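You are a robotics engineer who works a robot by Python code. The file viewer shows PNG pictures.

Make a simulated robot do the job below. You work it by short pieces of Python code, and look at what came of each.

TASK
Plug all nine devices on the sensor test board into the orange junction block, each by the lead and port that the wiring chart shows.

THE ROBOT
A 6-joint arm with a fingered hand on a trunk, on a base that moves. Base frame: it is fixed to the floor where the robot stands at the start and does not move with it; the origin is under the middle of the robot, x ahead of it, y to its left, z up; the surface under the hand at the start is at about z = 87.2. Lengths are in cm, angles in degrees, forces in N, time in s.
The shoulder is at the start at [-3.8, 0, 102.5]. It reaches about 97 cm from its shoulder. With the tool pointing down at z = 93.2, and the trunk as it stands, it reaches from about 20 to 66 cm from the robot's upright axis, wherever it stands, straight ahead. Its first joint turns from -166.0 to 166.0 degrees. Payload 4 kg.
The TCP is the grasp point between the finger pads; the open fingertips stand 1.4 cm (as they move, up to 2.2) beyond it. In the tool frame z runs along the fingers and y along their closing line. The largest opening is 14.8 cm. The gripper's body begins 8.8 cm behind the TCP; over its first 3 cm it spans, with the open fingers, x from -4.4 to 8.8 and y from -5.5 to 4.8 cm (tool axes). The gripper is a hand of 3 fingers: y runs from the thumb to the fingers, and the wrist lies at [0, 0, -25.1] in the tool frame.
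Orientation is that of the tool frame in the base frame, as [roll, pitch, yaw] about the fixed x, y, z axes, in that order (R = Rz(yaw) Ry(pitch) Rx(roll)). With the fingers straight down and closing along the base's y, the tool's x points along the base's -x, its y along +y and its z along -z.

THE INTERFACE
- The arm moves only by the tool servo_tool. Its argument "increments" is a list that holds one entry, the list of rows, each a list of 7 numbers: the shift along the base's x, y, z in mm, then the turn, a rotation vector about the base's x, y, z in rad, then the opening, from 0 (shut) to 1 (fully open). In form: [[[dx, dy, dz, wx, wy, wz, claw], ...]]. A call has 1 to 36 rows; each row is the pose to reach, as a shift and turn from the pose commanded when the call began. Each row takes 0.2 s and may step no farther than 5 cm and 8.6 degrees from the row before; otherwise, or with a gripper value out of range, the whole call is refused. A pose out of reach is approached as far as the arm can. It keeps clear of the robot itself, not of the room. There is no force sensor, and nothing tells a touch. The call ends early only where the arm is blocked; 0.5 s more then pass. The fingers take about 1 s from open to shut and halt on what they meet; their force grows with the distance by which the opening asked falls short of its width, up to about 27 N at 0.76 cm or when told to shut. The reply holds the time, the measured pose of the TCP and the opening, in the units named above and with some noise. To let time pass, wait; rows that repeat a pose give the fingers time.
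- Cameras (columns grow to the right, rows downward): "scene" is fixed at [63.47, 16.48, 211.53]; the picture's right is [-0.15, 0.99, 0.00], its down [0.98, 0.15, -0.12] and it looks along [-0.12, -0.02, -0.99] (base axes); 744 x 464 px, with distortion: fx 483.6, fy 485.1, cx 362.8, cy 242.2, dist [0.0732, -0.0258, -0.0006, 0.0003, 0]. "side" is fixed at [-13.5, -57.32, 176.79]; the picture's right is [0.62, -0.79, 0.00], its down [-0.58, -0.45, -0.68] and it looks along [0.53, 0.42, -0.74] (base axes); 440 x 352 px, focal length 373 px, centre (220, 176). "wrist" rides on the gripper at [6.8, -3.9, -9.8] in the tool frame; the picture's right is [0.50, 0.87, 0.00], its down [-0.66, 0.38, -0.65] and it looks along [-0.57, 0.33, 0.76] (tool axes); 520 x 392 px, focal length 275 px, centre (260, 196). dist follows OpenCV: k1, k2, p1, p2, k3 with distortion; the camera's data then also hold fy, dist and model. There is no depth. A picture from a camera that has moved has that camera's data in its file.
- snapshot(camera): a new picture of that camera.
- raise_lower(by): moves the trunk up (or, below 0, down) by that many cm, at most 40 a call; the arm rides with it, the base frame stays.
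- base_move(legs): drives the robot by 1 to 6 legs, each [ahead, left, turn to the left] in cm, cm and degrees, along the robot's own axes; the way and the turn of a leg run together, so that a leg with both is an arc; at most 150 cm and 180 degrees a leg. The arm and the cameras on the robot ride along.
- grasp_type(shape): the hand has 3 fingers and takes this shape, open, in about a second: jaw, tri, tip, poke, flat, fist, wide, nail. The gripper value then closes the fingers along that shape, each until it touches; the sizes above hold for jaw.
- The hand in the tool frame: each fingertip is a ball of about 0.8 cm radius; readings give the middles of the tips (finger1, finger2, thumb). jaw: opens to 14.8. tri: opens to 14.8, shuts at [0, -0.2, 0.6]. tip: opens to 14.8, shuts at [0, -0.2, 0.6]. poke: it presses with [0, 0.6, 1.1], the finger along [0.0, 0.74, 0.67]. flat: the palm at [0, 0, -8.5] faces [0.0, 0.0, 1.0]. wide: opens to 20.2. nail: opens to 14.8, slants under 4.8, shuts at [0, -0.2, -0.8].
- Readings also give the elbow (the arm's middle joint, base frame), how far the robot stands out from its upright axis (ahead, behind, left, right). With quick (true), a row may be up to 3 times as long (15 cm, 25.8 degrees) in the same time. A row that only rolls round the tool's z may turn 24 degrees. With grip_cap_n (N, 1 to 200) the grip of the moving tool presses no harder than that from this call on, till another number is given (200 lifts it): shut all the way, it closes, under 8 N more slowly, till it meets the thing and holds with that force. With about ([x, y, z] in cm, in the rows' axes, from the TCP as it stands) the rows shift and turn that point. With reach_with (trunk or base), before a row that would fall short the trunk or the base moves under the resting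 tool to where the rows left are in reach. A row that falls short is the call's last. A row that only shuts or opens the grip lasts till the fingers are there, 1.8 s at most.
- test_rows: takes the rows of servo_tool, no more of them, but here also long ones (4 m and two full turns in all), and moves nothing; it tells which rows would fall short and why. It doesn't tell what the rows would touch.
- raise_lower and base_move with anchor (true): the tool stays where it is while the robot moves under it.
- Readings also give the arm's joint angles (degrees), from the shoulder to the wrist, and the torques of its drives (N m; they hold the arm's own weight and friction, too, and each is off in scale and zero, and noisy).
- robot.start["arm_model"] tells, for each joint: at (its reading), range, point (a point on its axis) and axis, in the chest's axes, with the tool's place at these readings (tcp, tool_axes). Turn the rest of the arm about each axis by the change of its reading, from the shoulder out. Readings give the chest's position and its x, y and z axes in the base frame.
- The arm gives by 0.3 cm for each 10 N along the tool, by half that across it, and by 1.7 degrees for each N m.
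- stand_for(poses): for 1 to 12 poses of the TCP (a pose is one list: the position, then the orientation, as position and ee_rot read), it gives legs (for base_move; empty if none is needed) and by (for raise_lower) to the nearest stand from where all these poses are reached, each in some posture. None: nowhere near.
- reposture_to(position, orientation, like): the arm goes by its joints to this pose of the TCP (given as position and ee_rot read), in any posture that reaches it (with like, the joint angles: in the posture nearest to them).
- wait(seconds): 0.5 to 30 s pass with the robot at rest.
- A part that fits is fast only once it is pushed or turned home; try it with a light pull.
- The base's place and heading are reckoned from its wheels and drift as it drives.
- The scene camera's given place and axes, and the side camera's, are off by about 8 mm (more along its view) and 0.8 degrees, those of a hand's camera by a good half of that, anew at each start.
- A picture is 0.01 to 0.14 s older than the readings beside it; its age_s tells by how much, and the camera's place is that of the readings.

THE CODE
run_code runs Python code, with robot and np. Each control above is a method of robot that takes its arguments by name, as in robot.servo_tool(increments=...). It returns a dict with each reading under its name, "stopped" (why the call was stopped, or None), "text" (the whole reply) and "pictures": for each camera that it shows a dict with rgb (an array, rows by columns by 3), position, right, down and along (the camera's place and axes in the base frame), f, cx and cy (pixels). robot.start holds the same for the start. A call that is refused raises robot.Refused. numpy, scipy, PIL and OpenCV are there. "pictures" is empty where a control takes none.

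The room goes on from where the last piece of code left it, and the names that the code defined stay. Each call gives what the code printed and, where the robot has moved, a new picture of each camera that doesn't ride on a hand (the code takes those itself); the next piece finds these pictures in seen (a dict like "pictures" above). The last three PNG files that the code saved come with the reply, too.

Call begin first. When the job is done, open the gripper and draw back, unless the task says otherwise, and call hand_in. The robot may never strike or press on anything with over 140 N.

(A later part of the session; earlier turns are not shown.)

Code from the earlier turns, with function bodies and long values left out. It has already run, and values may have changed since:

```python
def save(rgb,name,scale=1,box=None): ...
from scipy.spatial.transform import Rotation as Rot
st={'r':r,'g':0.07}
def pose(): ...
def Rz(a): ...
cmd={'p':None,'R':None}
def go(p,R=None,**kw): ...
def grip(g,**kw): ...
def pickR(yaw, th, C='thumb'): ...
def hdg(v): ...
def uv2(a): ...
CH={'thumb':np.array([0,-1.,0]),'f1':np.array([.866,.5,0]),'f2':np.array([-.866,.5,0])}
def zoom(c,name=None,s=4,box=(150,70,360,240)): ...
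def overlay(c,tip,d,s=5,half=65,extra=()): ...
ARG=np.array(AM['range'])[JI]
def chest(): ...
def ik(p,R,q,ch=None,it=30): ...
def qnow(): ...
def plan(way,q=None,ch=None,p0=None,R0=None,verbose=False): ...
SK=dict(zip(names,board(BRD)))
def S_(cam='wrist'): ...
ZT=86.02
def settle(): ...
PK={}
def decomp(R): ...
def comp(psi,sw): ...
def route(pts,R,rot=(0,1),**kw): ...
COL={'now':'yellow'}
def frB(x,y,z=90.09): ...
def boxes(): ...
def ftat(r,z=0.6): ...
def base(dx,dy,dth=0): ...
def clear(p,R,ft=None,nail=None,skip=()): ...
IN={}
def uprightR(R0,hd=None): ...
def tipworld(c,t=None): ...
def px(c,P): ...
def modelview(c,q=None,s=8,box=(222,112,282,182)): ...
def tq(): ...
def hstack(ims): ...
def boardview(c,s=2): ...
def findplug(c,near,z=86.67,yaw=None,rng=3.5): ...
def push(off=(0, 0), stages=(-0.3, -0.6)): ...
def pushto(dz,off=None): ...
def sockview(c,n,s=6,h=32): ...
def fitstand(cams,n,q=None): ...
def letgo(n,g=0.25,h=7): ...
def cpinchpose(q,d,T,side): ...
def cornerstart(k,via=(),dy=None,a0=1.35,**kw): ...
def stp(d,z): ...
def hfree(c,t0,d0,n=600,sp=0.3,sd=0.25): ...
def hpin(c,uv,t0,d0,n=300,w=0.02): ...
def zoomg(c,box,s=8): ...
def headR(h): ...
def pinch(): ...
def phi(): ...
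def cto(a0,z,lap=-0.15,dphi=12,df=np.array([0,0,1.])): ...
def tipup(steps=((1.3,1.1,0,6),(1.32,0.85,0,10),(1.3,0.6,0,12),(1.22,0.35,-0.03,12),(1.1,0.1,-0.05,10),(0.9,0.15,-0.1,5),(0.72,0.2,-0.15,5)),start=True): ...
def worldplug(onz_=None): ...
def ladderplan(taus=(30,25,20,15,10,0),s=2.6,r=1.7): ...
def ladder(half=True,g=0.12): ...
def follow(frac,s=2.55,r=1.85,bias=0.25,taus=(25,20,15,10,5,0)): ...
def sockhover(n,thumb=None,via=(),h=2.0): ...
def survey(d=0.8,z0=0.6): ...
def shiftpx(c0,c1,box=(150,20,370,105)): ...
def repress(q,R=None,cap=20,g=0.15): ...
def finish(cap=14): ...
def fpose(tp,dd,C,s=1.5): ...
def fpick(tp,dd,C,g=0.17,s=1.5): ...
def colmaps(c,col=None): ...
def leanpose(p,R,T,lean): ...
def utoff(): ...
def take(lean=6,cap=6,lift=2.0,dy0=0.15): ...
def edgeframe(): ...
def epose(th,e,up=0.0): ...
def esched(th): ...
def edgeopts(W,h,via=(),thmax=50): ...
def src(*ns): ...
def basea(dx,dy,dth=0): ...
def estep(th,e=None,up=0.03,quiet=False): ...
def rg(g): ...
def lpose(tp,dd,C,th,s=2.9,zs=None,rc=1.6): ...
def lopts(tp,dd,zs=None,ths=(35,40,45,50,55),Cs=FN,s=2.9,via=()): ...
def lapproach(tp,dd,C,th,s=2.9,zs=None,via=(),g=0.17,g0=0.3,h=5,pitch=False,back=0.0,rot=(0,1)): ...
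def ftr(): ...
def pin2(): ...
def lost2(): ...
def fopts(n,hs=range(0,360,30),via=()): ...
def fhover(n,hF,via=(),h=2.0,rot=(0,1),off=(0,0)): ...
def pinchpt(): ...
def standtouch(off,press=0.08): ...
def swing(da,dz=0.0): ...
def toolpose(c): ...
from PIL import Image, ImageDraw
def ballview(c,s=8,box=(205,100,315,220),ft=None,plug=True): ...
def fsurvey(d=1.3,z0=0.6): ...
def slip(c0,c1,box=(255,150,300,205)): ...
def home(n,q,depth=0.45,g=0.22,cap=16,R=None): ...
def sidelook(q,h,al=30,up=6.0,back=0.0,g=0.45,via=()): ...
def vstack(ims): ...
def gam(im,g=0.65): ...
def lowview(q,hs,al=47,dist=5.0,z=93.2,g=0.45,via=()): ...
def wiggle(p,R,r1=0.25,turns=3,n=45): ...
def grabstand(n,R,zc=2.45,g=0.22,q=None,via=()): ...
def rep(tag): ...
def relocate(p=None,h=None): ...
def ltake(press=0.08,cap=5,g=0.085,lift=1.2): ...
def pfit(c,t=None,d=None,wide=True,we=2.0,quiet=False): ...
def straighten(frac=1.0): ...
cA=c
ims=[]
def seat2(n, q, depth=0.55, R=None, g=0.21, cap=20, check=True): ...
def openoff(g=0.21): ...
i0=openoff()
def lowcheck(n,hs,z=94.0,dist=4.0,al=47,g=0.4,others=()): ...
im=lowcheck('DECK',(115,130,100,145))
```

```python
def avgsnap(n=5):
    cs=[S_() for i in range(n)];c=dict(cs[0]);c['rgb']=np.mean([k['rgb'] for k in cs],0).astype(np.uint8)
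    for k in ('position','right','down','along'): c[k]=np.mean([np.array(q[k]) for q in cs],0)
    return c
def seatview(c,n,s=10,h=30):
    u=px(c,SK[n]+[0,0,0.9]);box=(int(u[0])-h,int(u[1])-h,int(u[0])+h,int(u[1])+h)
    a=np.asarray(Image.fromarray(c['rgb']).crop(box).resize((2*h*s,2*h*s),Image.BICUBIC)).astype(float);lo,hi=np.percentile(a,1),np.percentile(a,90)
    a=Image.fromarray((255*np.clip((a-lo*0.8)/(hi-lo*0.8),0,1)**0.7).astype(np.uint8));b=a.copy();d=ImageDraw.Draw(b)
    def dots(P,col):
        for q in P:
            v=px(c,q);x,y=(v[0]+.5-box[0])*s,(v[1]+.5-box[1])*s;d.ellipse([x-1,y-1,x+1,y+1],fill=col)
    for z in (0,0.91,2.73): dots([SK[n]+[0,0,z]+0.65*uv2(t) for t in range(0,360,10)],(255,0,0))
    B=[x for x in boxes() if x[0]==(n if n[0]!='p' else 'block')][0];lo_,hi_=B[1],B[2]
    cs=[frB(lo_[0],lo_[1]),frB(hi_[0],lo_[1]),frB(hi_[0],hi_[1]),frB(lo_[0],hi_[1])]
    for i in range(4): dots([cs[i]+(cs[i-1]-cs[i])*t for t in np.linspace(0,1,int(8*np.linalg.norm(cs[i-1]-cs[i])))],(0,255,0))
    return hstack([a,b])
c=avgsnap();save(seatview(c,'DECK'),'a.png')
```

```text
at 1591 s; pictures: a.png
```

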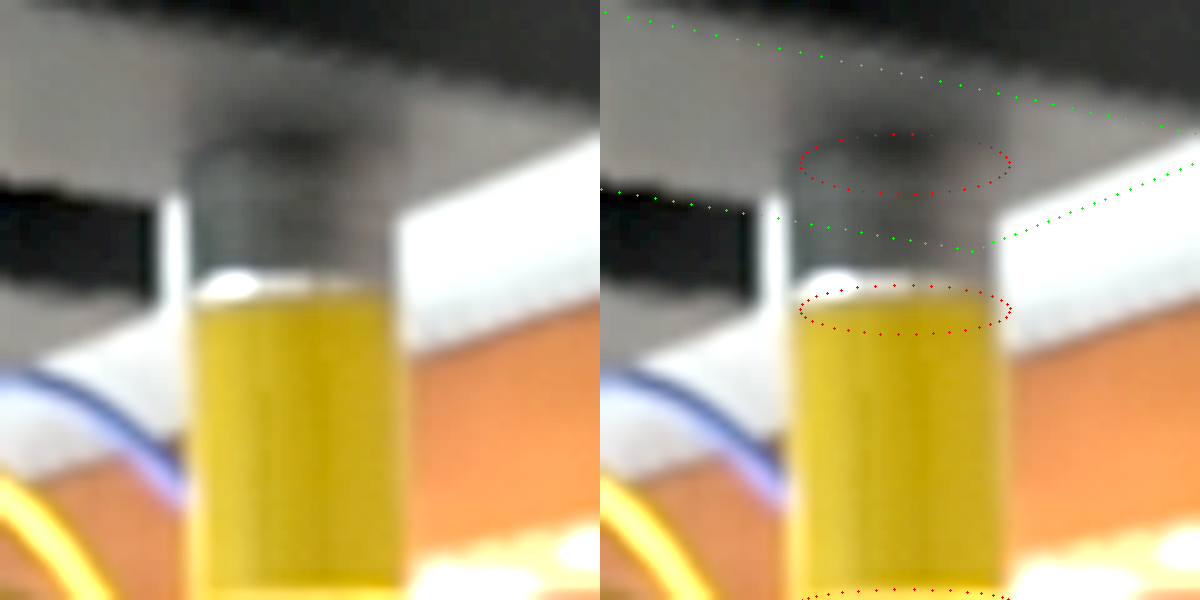

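```python
def presshome(n,p,R,cap=27,rounds=2,F=0.95):
    grip(0,grip_cap_n=4);r0=ftr()
    if r0.max()<1.05: raise RuntimeError('nothing gripped')
    grip(0,grip_cap_n=cap);settle();z0=np.mean([S_()['position'][2] for i in range(2)]);t0=np.array(tq());c0=S_();print('radii',r0,ftr())
    def rep(tag):
        cs=[S_() for i in range(2)];t=np.array(tq())-t0;ld=t[0]+2*t[1];z=np.mean([c['position'][2] for c in cs])-z0;print(tag,'dz %.2f'%z,'load %.0f'%ld,end=' | ');return z,ld
    dz=F
    for k in range(rounds):
        go(p-[0,0,dz],R,step=0.25,hold=2);a,ld=rep('press');wiggle(p-[0,0,dz],R,r1=0.25 if k<rounds-1 else 0.18,turns=2.5,n=28);b,ld=rep('wig')
        dz=-b+F-0.1
    go(p-[0,0,dz],R,step=0.2,hold=2);b,ld=rep('last');c1=S_()
    go(p+[0,0,b+0.1],R,step=0.25,hold=2);b0,ld=rep('free');go(p+[0,0,b+0.35],R,step=0.25,hold=2);rep('pull');go(p-[0,0,dz-0.2],R,step=0.25,hold=2);rep('again');go(p+[0,0,b+0.05],R,step=0.25,hold=1);print()
    letgo(n,h=5);return [c0,c1]
go(cmd['p']+[0,0,6])
R=pickR(115,0,'thumb');p=grabstand('DECK',R,2.35)
cs=presshome('DECK',p,R)
lowcheck('DECK',(115,));c=avgsnap();save(seatview(c,'DECK'),'a.png')
```

```text
board shift [-0.05  0.14] yaw 0.00 n 6 res med 0.01 max 0.04
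(1.02, 'DECK', 14)
radii [1.3  1.41 1.35] [1.18 1.09 1.09]
press dz -0.05 load 19 | wig dz 0.03 load 21 | press dz 0.04 load 20 | wig dz 0.04 load 17 | last dz 0.03 load 19 | free dz -0.10 load -3 | pull dz 0.31 load -5 | again dz -0.02 load 16 | 
115 (1.32, 'NOSE', 0) True
at 1629 s; pictures: scene, side, a.png
```

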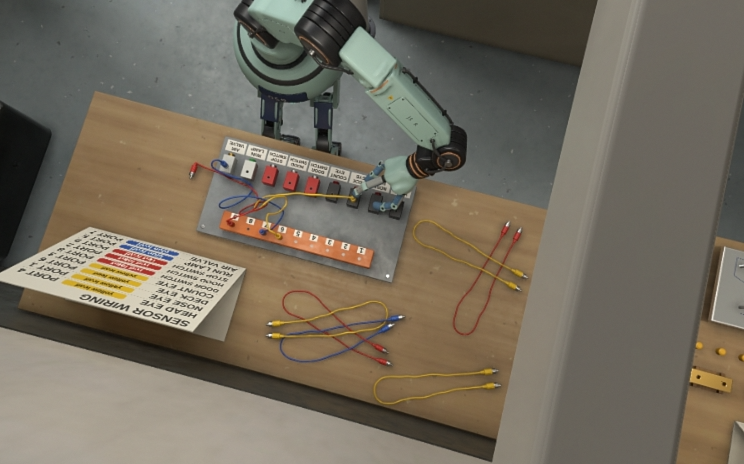

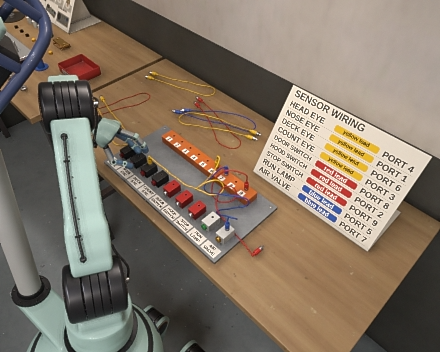

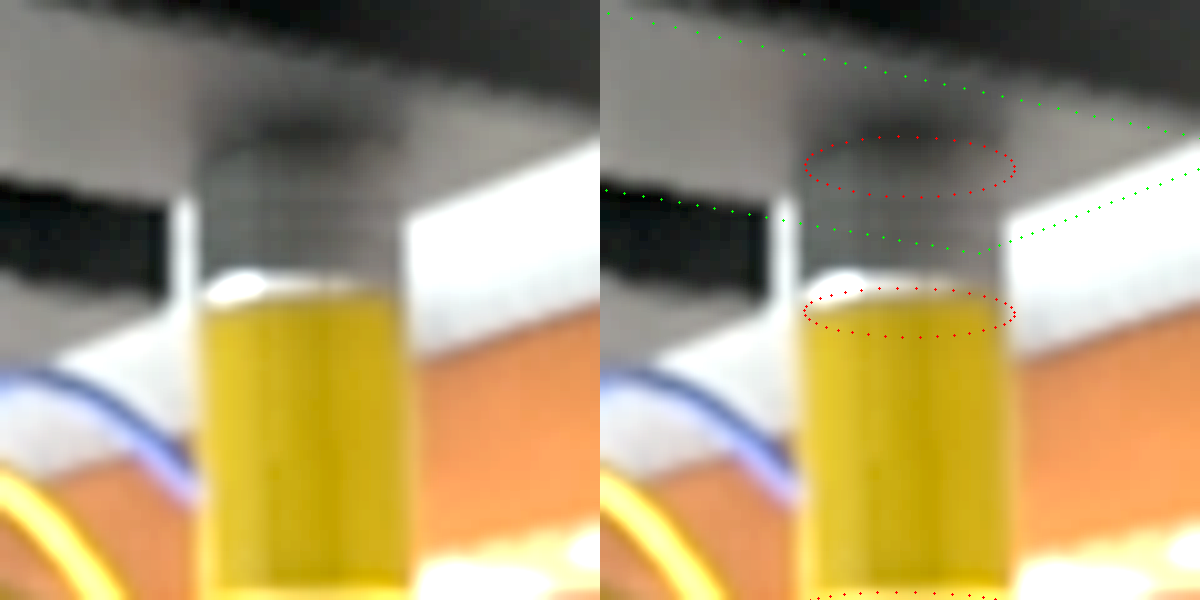

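```python
def refview(c,ns,s=8,h=22):
    out=[]
    for n in ns:
        u=px(c,SK[n]);box=(int(u[0])-h,int(u[1])-h,int(u[0])+h,int(u[1])+h)
        a=gam(Image.fromarray(c['rgb']).crop(box).resize((2*h*s,2*h*s),Image.BICUBIC),0.55);d=ImageDraw.Draw(a)
        for t in range(0,360,15):
            v=px(c,SK[n]+0.38*uv2(t));x,y=(v[0]+.5-box[0])*s,(v[1]+.5-box[1])*s;d.ellipse([x-1,y-1,x+1,y+1],fill=(255,0,0))
        out.append(a)
    return hstack(out)
save(vstack([boardview(c,2),refview(c,('NOSE','DECK','COUNT','DOOR'))]),'a.png')
```

```text
at 1629 s; pictures: a.png
```

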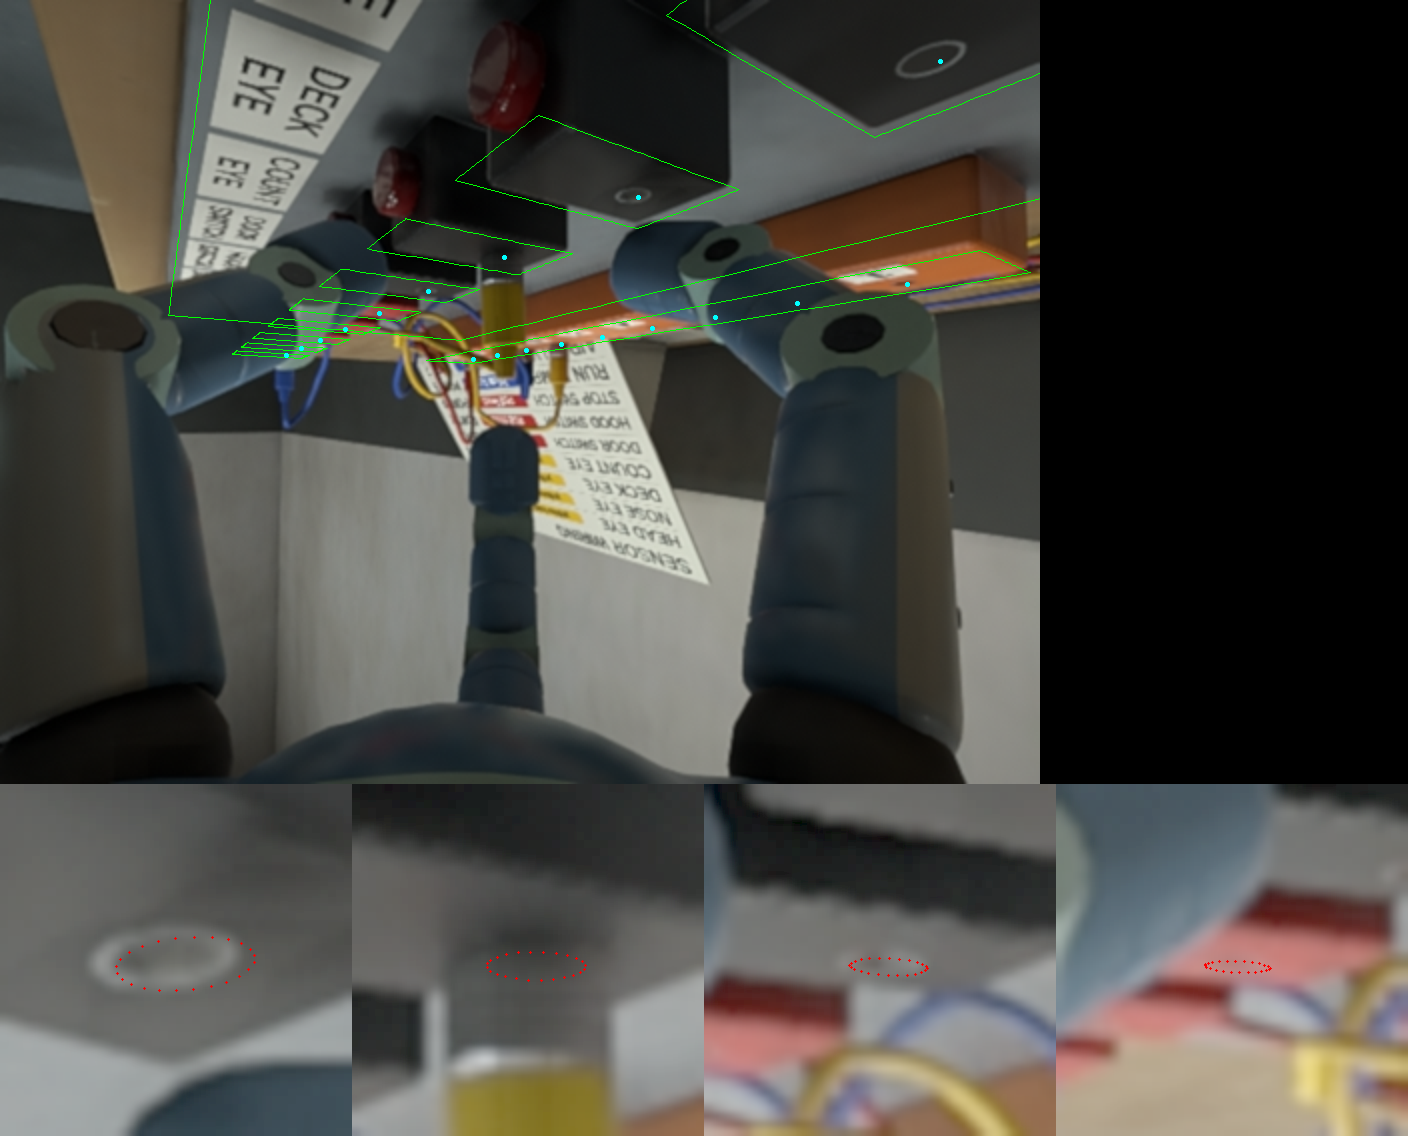

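```python
go(cmd['p']+[0,0,9]);route([[36,-10,107],[33,-30,103]],pickR(10,0),g=0.6);go([33,-31,100]);settle();c=S_()
COL['now']='red';tp,dd=findplug(c,(35,-33),rng=5)
lopts(tp,dd,ZT,ths=(35,42,48),Cs=('thumb','f1'))
save(hstack([overlay(c,tp,dd,s=4,half=60),boardview(c,2)]),'a.png')
cs=S_('scene');save(cs['rgb'],'c.png',4,box=(150,120,370,270))
```

```text
plug [ 37.22 -34.22  86.67] -10.5 0.73
thumb 35 (1.83, 'board', 10) (-0.0, 'table', 0) None
thumb 42 (1.56, 'board', 12) (-0.0, 'table', 0) None
thumb 48 (1.16, 'board', 12) (-0.0, 'table', 0) None
f1 35 (1.83, 'board', 17) (-0.0, 'table', 14) (100, array([ 34.,   1., 148., 119.,  22., -78.]), 'limit')
f1 42 (1.56, 'board', 19) (-0.0, 'table', 14) None
f1 48 (1.16, 'board', 19) (-0.0, 'table', 14) None
at 1639 s; pictures: scene, side, a.png, c.png
```

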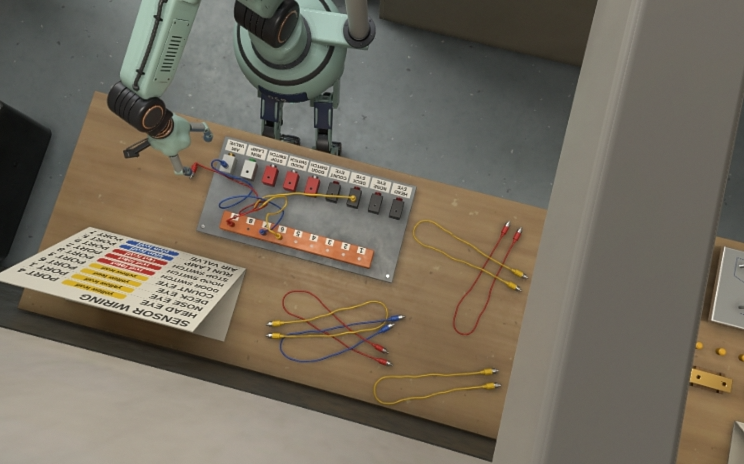

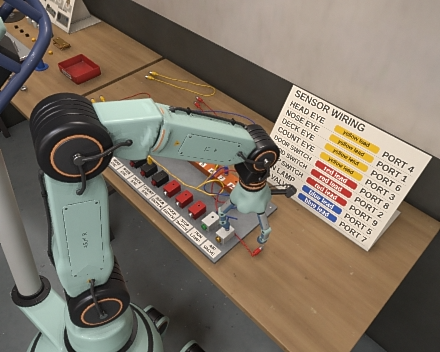

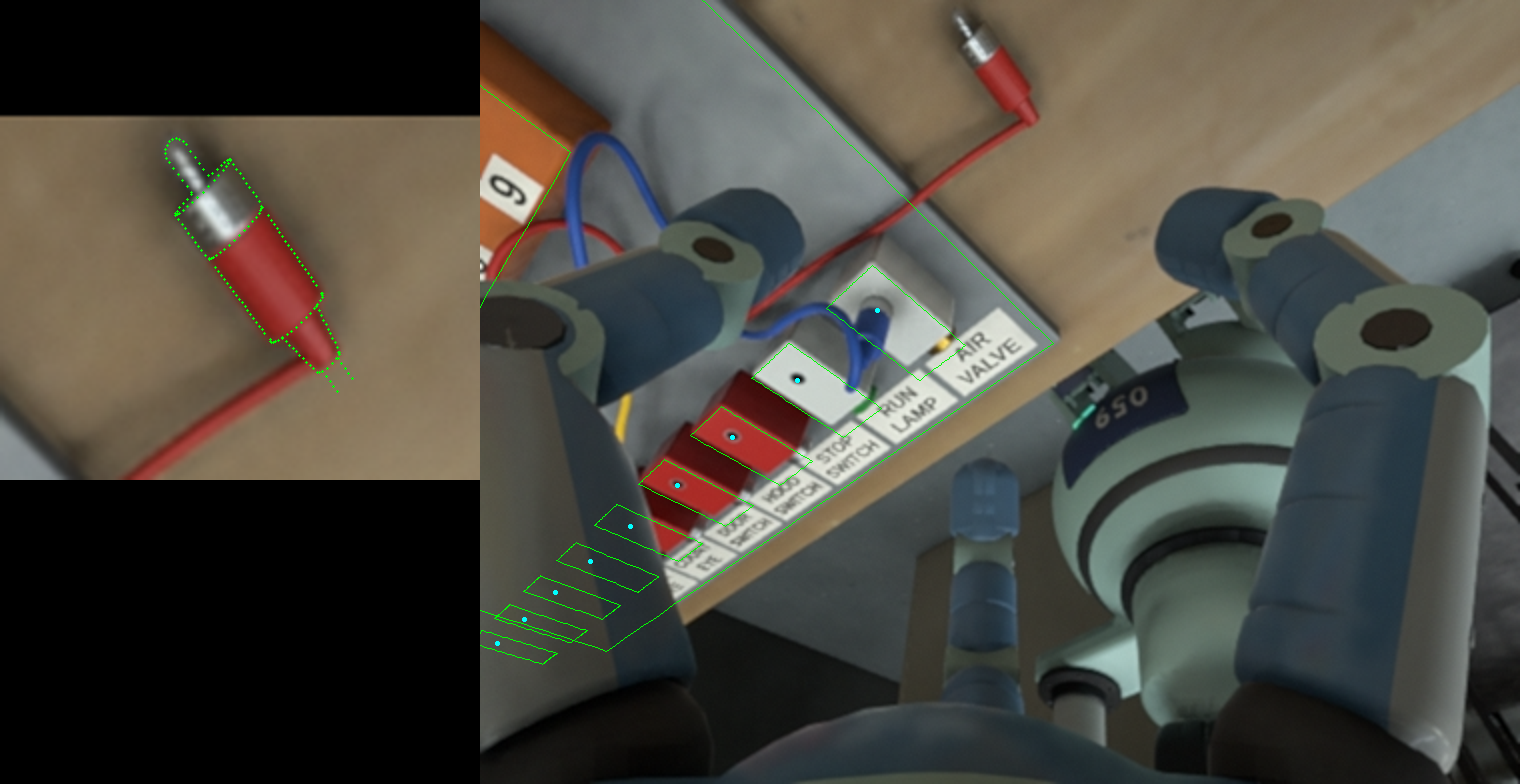

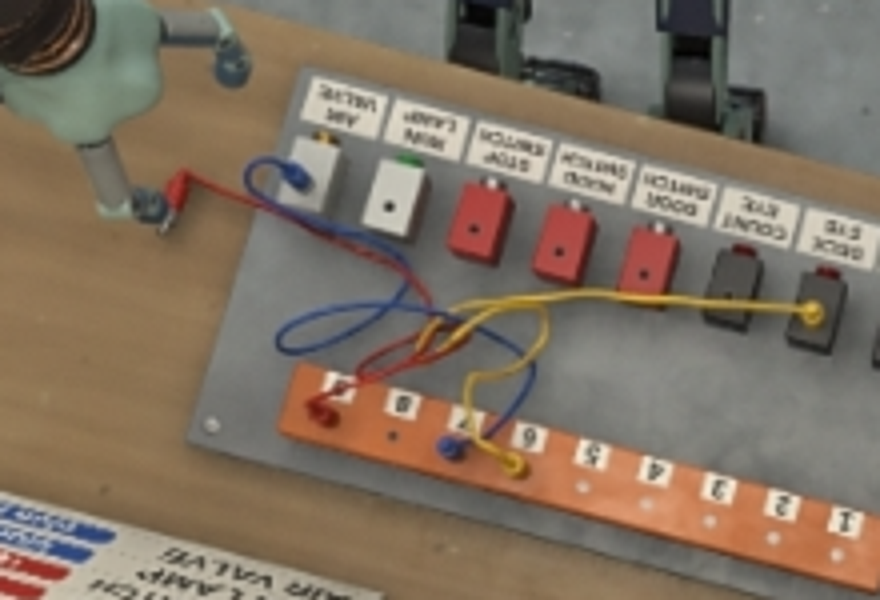

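```python
def bpos(): return np.array(st['r']['robot x, y, heading'],float)
def basesearch(p,R,hF,C,xs=(-24,-16,-8,0,5),ys=None,top=6,extra=()):
    # base places from which the hand gets from upright above p to the leaned pose with room in the joints
    b=bpos();cp,cR=chest();out=[];ys=np.arange(-22,60,6) if ys is None else ys
    for y in ys:
        for x in xs:
            x=x+0.165*y if x>=0 else x+0.165*y
            ch=(cp+[x-b[0],y-b[1],0],cR);p0=p+[0,0,10];R0=pickR(hF,0,C);hd=hdg(p0-ch[0]);best=None
            if not 28<np.linalg.norm((p0[:2]-[x,y]))<68: continue
            j6=(180-hdg(R0@CH['thumb'])+hd+180)%360-180
            if abs(j6)>165: continue
            q,e=ik(p0,R0,[-hd,10,100,0,60,j6],ch,it=60)
            if e>0.1: continue
            rv=Rot.from_matrix(R@R0.T).as_rotvec();way=[(p0+(p+[0,0,6]-p0)*t,Rot.from_rotvec(rv*t).as_matrix()@R0) for t in (0.5,1.0)]+[(p,R)]
            bad,Q=plan(way,q,ch,p0,R0)
            if bad: continue
            m=min((Q-ARG[:,0]).min(),(ARG[:,1]-Q).min(),np.abs(Q[:,4]).min()-10)
            out.append((round(min(m,16)-0.08*np.hypot(x-b[0],y-b[1]),1),round(x,1),y,round(m),Q[-1].round()))
    out.sort(key=lambda o:-o[0])
    for o in out[:top]: print(C,o)
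    return out
for C in ('thumb','f1'):
    p,R=lpose(tp,dd,C,45);basesearch(p,R,hdg(dd),C)
print(bpos())
```

```text
thumb (np.float64(14.6), np.float64(-8.7), np.int64(-4), 16, array([ 41.,  19., 125., 116.,  30.,  43.]))
thumb (np.float64(14.5), np.float64(0.3), np.int64(2), 20, array([ 57.,  20., 127., 103.,  40.,  42.]))
thumb (np.float64(14.3), np.float64(-7.7), np.int64(2), 21, array([ 48.,  23., 118., 104.,  33.,  50.]))
thumb (np.float64(14.0), np.float64(1.3), np.int64(8), 29, array([ 63.,  25., 118.,  94.,  42.,  48.]))
thumb (np.float64(14.0), np.float64(6.3), np.int64(8), 25, array([ 69.,  24., 122.,  92.,  46.,  44.]))
thumb (np.float64(13.9), np.float64(-15.7), np.int64(2), 17, array([ 41.,  28., 106.,  99.,  27.,  61.]))
f1 (np.float64(14.6), np.float64(-8.7), np.int64(-4), 16, array([ 41.,  19., 125., 116.,  30., -77.]))
f1 (np.float64(14.5), np.float64(0.3), np.int64(2), 20, array([ 57.,  20., 127., 103.,  40., -78.]))
f1 (np.float64(14.3), np.float64(-7.7), np.int64(2), 21, array([ 48.,  23., 118., 104.,  33., -70.]))
f1 (np.float64(14.0), np.float64(1.3), np.int64(8), 29, array([ 63.,  25., 118.,  94.,  42., -72.]))
f1 (np.float64(14.0), np.float64(6.3), np.int64(8), 25, array([ 69.,  24., 122.,  92.,  46., -76.]))
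f1 (np.float64(13.9), np.float64(-15.7), np.int64(2), 17, array([ 41.,  28., 106.,  99.,  27., -59.]))
[  2.4  -16.36  -1.5 ]
at 1639 s; pictures: none, as the robot has not moved
```

```python
def baseto(x,y,anchor=False):
    b=bpos();d=Rz(-b[2])[:2,:2]@(np.array([x,y])-b[:2]);(basea if anchor else base)(float(d[0]),float(d[1]),float(-b[2]) if abs(b[2])>1.2 else 0)
go([34,-28,108]);old=SK['p5'].copy()
baseto(-2,3);c=relocate(frB(-10,0,103),20);sh=SK['p5']-old;tp=tp+sh
im0=lapproach(tp,dd,'thumb',46,2.95,ZT,via=[[34,-25,106],[33,-33,102]],rot=(0.3,1));save(im0,'a.png');print(qnow())
```

```text
[-2.63, 2.63, 0.1] [29.29, -8.28, 107.89] None
board shift [-0.07  0.03] yaw -0.15 n 6 res med 0.01 max 0.02
board shift [-0. -0.] yaw -0.00 n 6 res med 0.01 max 0.01
5cm [ 36.95 -34.02  86.67] -10.0 -0.0 0.63
2.0 [ 37.07 -34.06  86.67] -10.4 -0.0 0.63 off [ 0.12 -0.02  0.  ] (1.25, 'board', 12)
0.7 [ 36.86 -34.07  86.67] -10.8 -0.0 0.68 off [-0.2   0.01  0.  ] (1.25, 'board', 12)
0.7 [ 37.08 -34.12  86.67] -10.4 -0.0 0.69 off [ 0.22 -0.07  0.  ] (1.28, 'board', 12)
[ 56.5  20.6 124.3 103.6  38.9  44.5]
at 1655 s; pictures: scene, side, a.png
```

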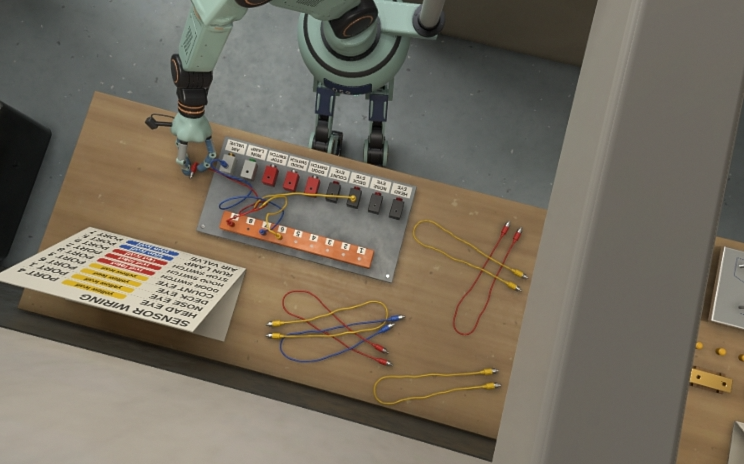

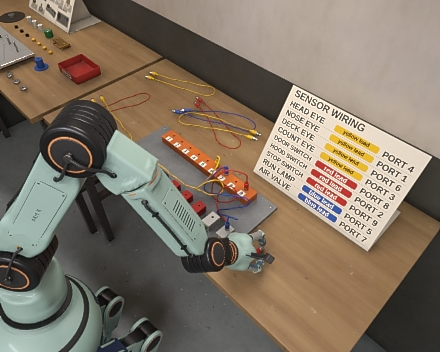

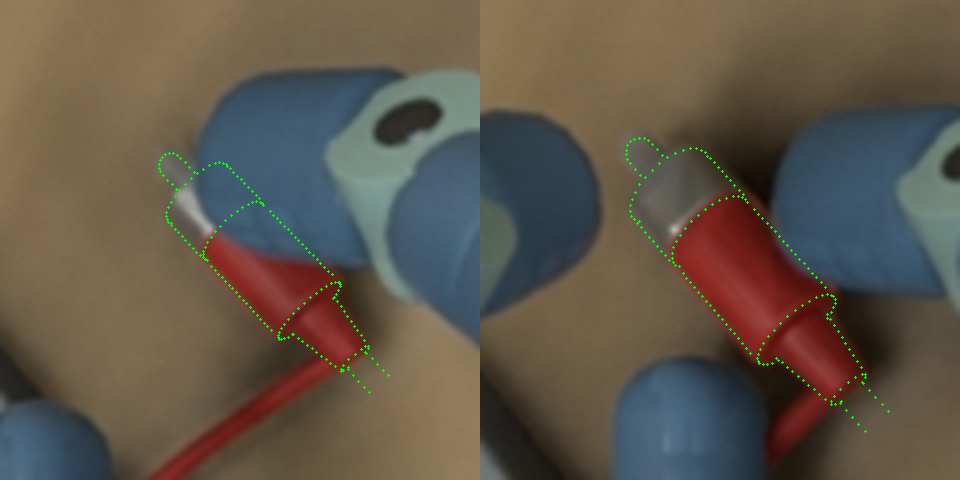

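```python
im=ltake();save(im,'b.png')
```

```text
touch 0.28:-0.8 0.16:-0.6 0.04:0.4 -0.08:1.1 -0.20:2.9 pose z 0.05
zc -0.02 heights [0.78 0.93 2.91]
fit [ 0.32 -1.58  2.53] s 2.94 off 0.20 skew 7 gap 2.66 F 1.47 phi 51 sc 0.61 [1.4  1.47 1.33]
fit [ 0.2  -1.59  2.62] s 2.96 off 0.14 skew 6 gap 2.67 F 1.34 phi 49 sc 0.58 [1.41 1.47 1.07]
[[1.3, 0.54, 0.61], [-1.37, 0.52, 0.51], [-0.02, -1.07, 0.38]]
at 1665 s; pictures: scene, side, b.png
```

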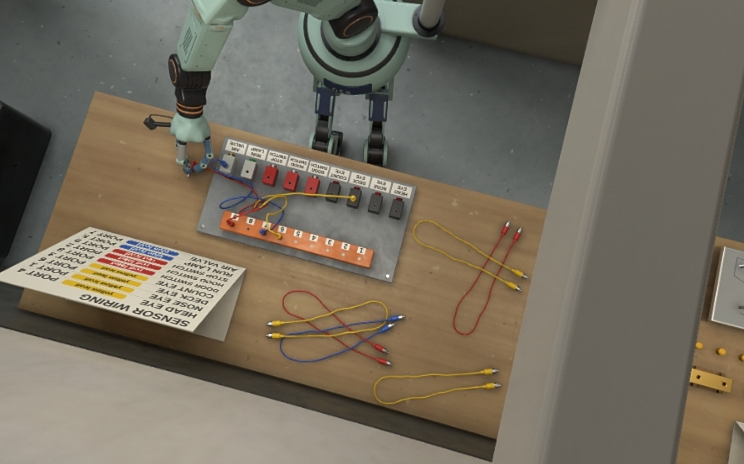

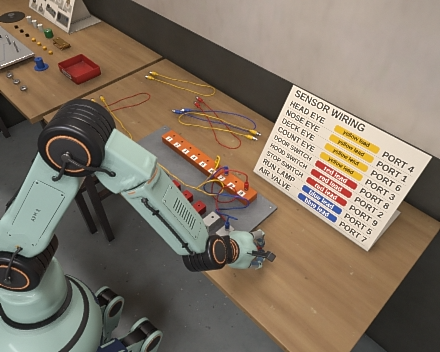

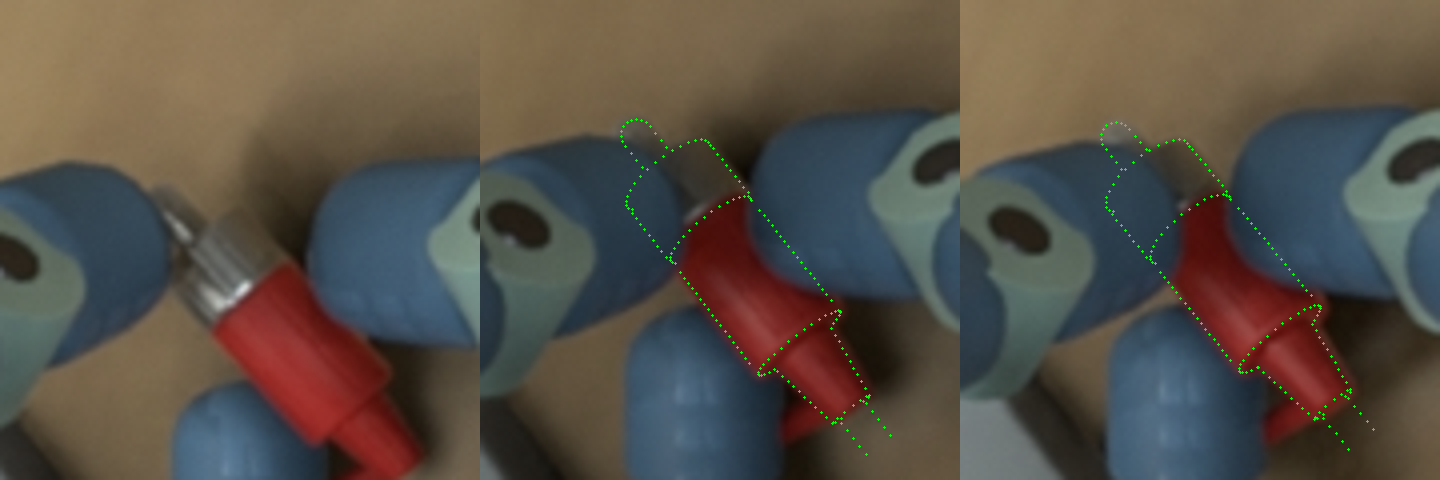

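```python
p=cmd['p'].copy();go(p+[1.5,0,3.5],step=1.0)
route([[39,-33,96],[41,-29,102]],pickR(-35,0),step=1.5)
route([[41,-22,104]],pickR(-70,0),step=1.5)
c=S_();im=pfit(c);save(hstack([im,boardview(c,2)]),'a.png')
fopts('STOP',(-150,-130,-110,-90,-70,-50,60,90,120))
cs=S_('side');save(cs['rgb'],'b.png',4,box=(130,110,320,300))
```

```text
Traceback (most recent call last):
  File "code268", line 2, in <module>
    route([[39,-33,96],[41,-29,102]],pickR(-35,0),step=1.5)
    ~~~~~^^^^^^^^^^^^^^^^^^^^^^^^^^^^^^^^^^^^^^^^^^^^^^^^^^
  File "code34", line 27, in route
    if way is None: raise RuntimeError('no route '+str(Q))
                    ^^^^^^^^^^^^^^^^^^^^^^^^^^^^^^^^^^^^^^
RuntimeError: no route ['limit [ 37.16  23.    73.07   6.72  75.37 176.56]', 'limit [ 38.73  21.27  78.36   8.98  68.76 170.8 ]', 'limit [ 38.31  22.56  76.09   7.81  71.46 171.74]', 'limit [  37.8    22.1    75.3     7.8    72.68 -172.1 ]', 'limit [  37.76   22.2    75.13    7.71   72.87 -172.03]', 'limit [  37.74   22.29   74.97    7.65   73.08 -171.97]']
at 1666 s; pictures: scene, side
```

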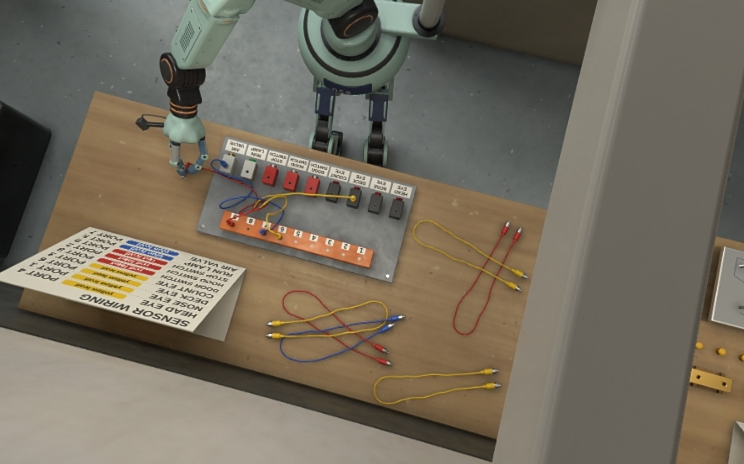

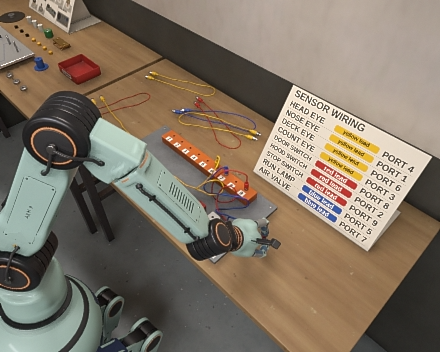

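```python
route([[39,-33,96],[41,-28,103]],pickR(-5,0),step=1.5)
route([[42,-21,106],[41,-17,106]],pickR(60,0),step=1.5)
route([[38,-14,104]],pickR(125,0),step=1.5)
c=S_();im=pfit(c);save(hstack([im,boardview(c,2)]),'a.png')
fopts('STOP',(90,105,120,135,150,210,240,263))
cs=S_('side');save(cs['rgb'],'b.png',4,box=(130,110,320,300))
```

```text
fit [ 0.2  -1.71  2.53] s 3.00 off 0.06 skew 5 gap 2.69 F 1.22 phi 49 sc 0.67 [1.42 1.47 1.07]
90 cam hdg 18 (0.44, 'HOOD', 17) (-35, array([ -6.,  11., 115., -55.,  69., 129.]))
105 cam hdg 33 (0.44, 'HOOD', 17) (-20, array([ -6.,   4., 125., -65.,  59., 126.]))
120 cam hdg 48 (0.48, 'STOP', 15) (-5, array([ -4.,  -2., 134., -77.,  48., 125.]))
135 cam hdg 63 (0.41, 'STOP', 16) (10, array([  1.,  -7., 142., -94.,  35., 126.]))
150 cam hdg 78 (0.26, 'STOP', 16) no route
210 cam hdg 138 (0.4, 'STOP', 16) (85, array([  49.,    2.,  134.,   80.,   56., -138.]))
240 cam hdg 168 (0.44, 'RUN', 17) (115, array([  49.,   15.,  115.,   59.,   74., -143.]))
263 cam hdg -169 (0.44, 'RUN', 17) (138, array([  45.,   23.,   99.,   46.,   87., -149.]))
at 1674 s; pictures: scene, side, a.png, b.png
```

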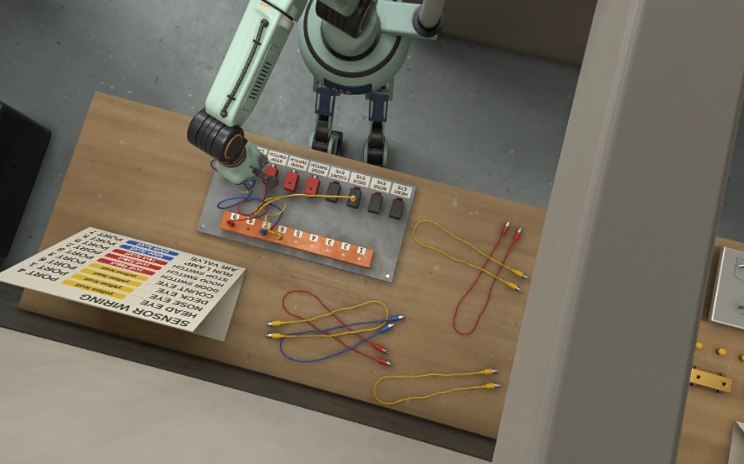

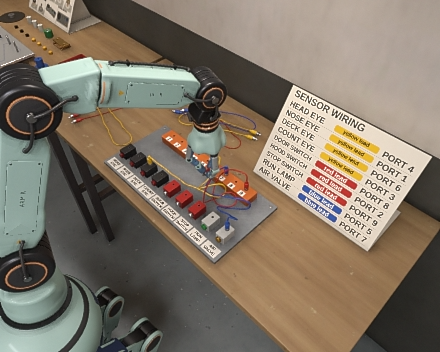

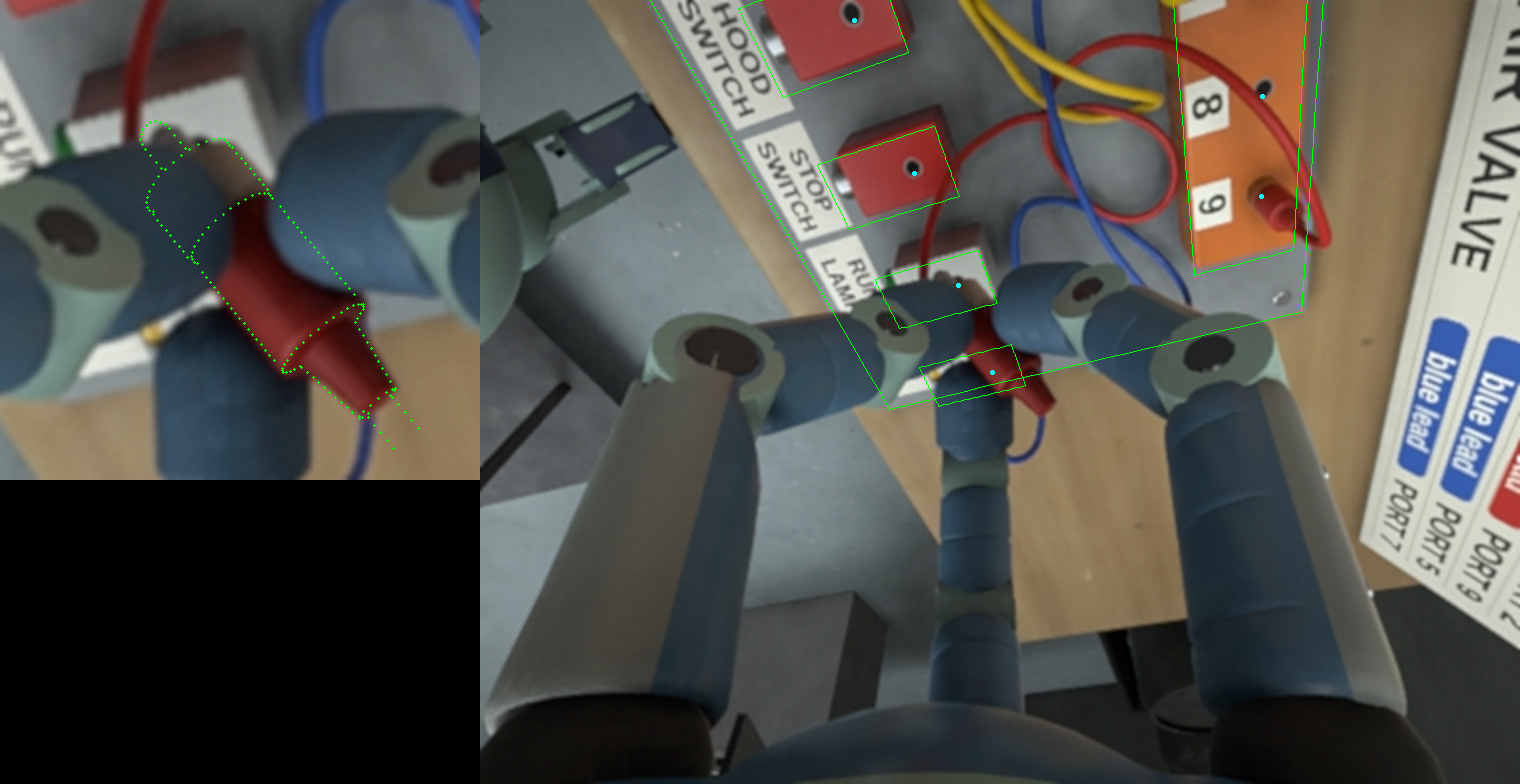

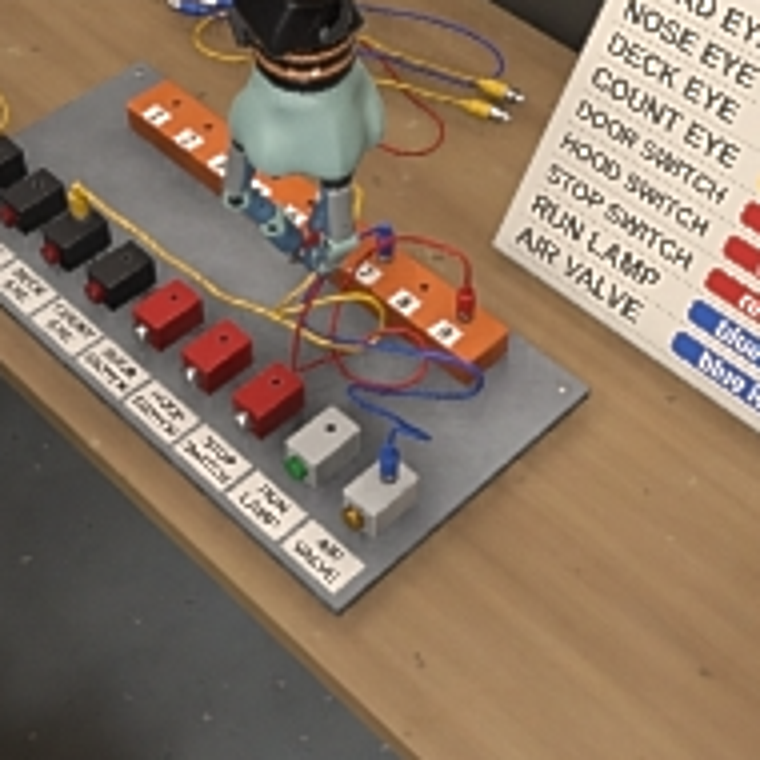

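```python
R=uprightR(pickR(120,0));t=R@PK['htp']
route([frB(-9.5,-14.5,97.5)-t,frB(-9.5,-14.5,93.5)-t],R,step=1.5,rot=(0,0.6))
im=fhover('STOP',120);save(im,'a.png')
cs=S_('side');save(cs['rgb'],'b.png',4,box=(130,110,320,300))
```

```text
fit [ 0.03 -1.48  2.84] s 2.98 off 0.12 skew 6 gap 2.61 F 1.40 phi 44 sc 0.70 [1.31 1.47 1.07]
board shift [0.22 0.1 ] yaw 0.00 n 2 res med 0.03 max 0.03
socket [0.01 0.03 0.  ] 1.65
(0.77, 'STOP', 14)
at 1680 s; pictures: scene, side, a.png, b.png
```

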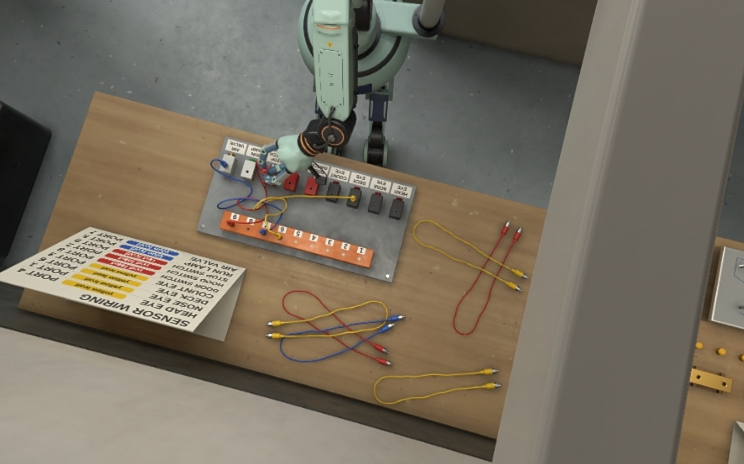

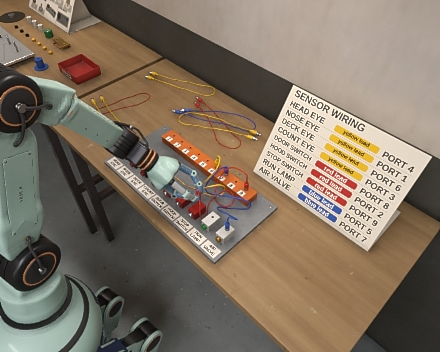

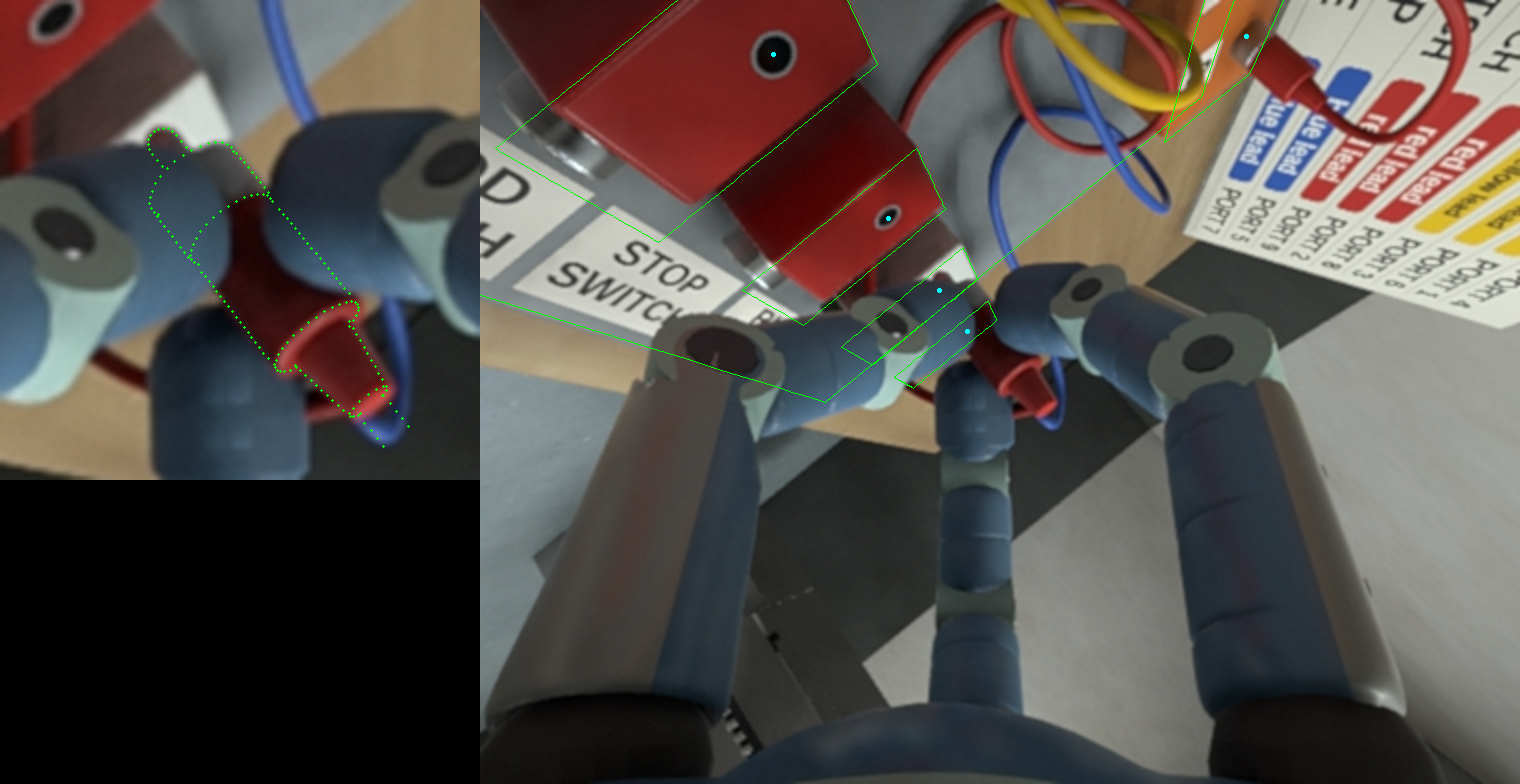

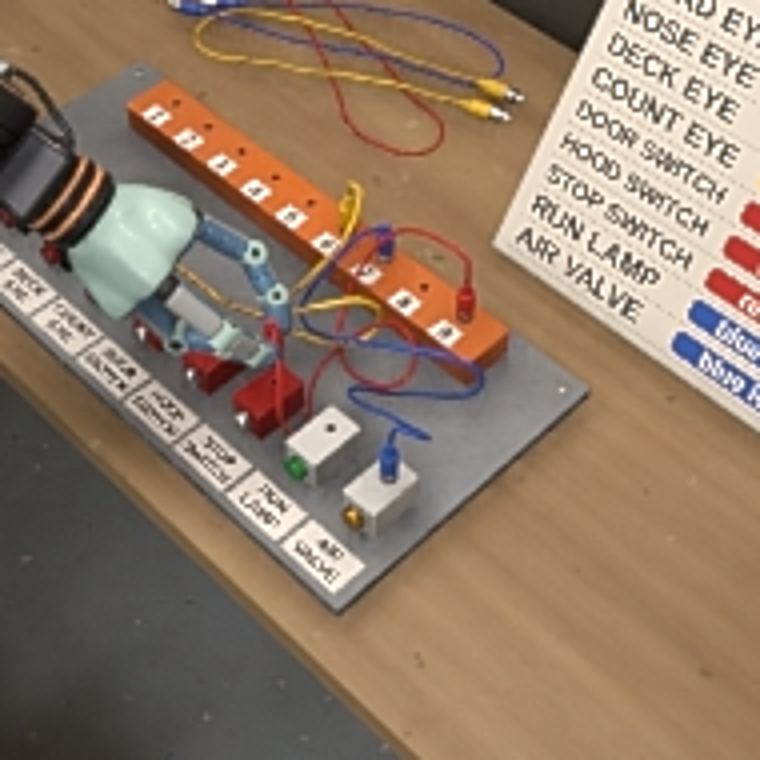

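```python
def enter(d=1.1):
    ts=[];ds=[]
    for i in range(3): pfit(S_(),quiet=True);ts.append(PK['htp']);ds.append(PK['hd'])
    PK['htp']=np.mean(ts,0);PK['hd']=np.mean(ds,0)/np.linalg.norm(np.mean(ds,0));print(np.array(ts).round(2).tolist(),pin2())
    IN['R']=uprightR(cmd['R']);i1=fsurvey(d=d);cA=IN['c']
    push(stages=(-0.1,-0.25));c=S_();im=pfit(c);print(slip(cA,c),'tip',tipworld(c)-IN['qs'])
    return vstack([i1,hstack([im,modelview(c,IN['qs'],s=6,box=(200,95,290,175))])])
save(enter(),'a.png')
```

```text
[[0.02, -1.47, 2.85], [0.02, -1.48, 2.85], [0.03, -1.47, 2.85]] s 2.98 off 0.12 skew 6 gap 2.61 F 1.40 phi 43
touch 0.47:-0.1 0.34:-0.3 0.21:-0.4 0.08:-0.3 -0.05:0.6 -0.18:1.1 -0.31:2.7 pose z -0.04
fit [-0.12 -1.4   2.68] s 2.80 off 0.04 skew 3 gap 2.61 F 1.28 phi 43 sc 0.64 [1.31 1.47 1.05]
zc -0.15 tip-q [-0.12 -1.07] expected [-0.11 -1.09] ring 1.56 [-0.17 -0.09] tip z by fit 0.12
dz -0.10 depth 0.10 load 3.5 by load -0.00 [ 0.16 -0.01]
dz -0.25 depth 0.11 load 4.4 by load 0.12 [ 0.19 -0.06]
fit [-0.09 -1.34  2.87] s 2.91 off 0.24 skew 3 gap 2.61 F 1.54 phi 43 sc 0.69 [1.31 1.47 1.03]
[ 0.4 -0.8] tip [ 0.1   0.07 -0.13]
at 1690 s; pictures: scene, side, a.png
```

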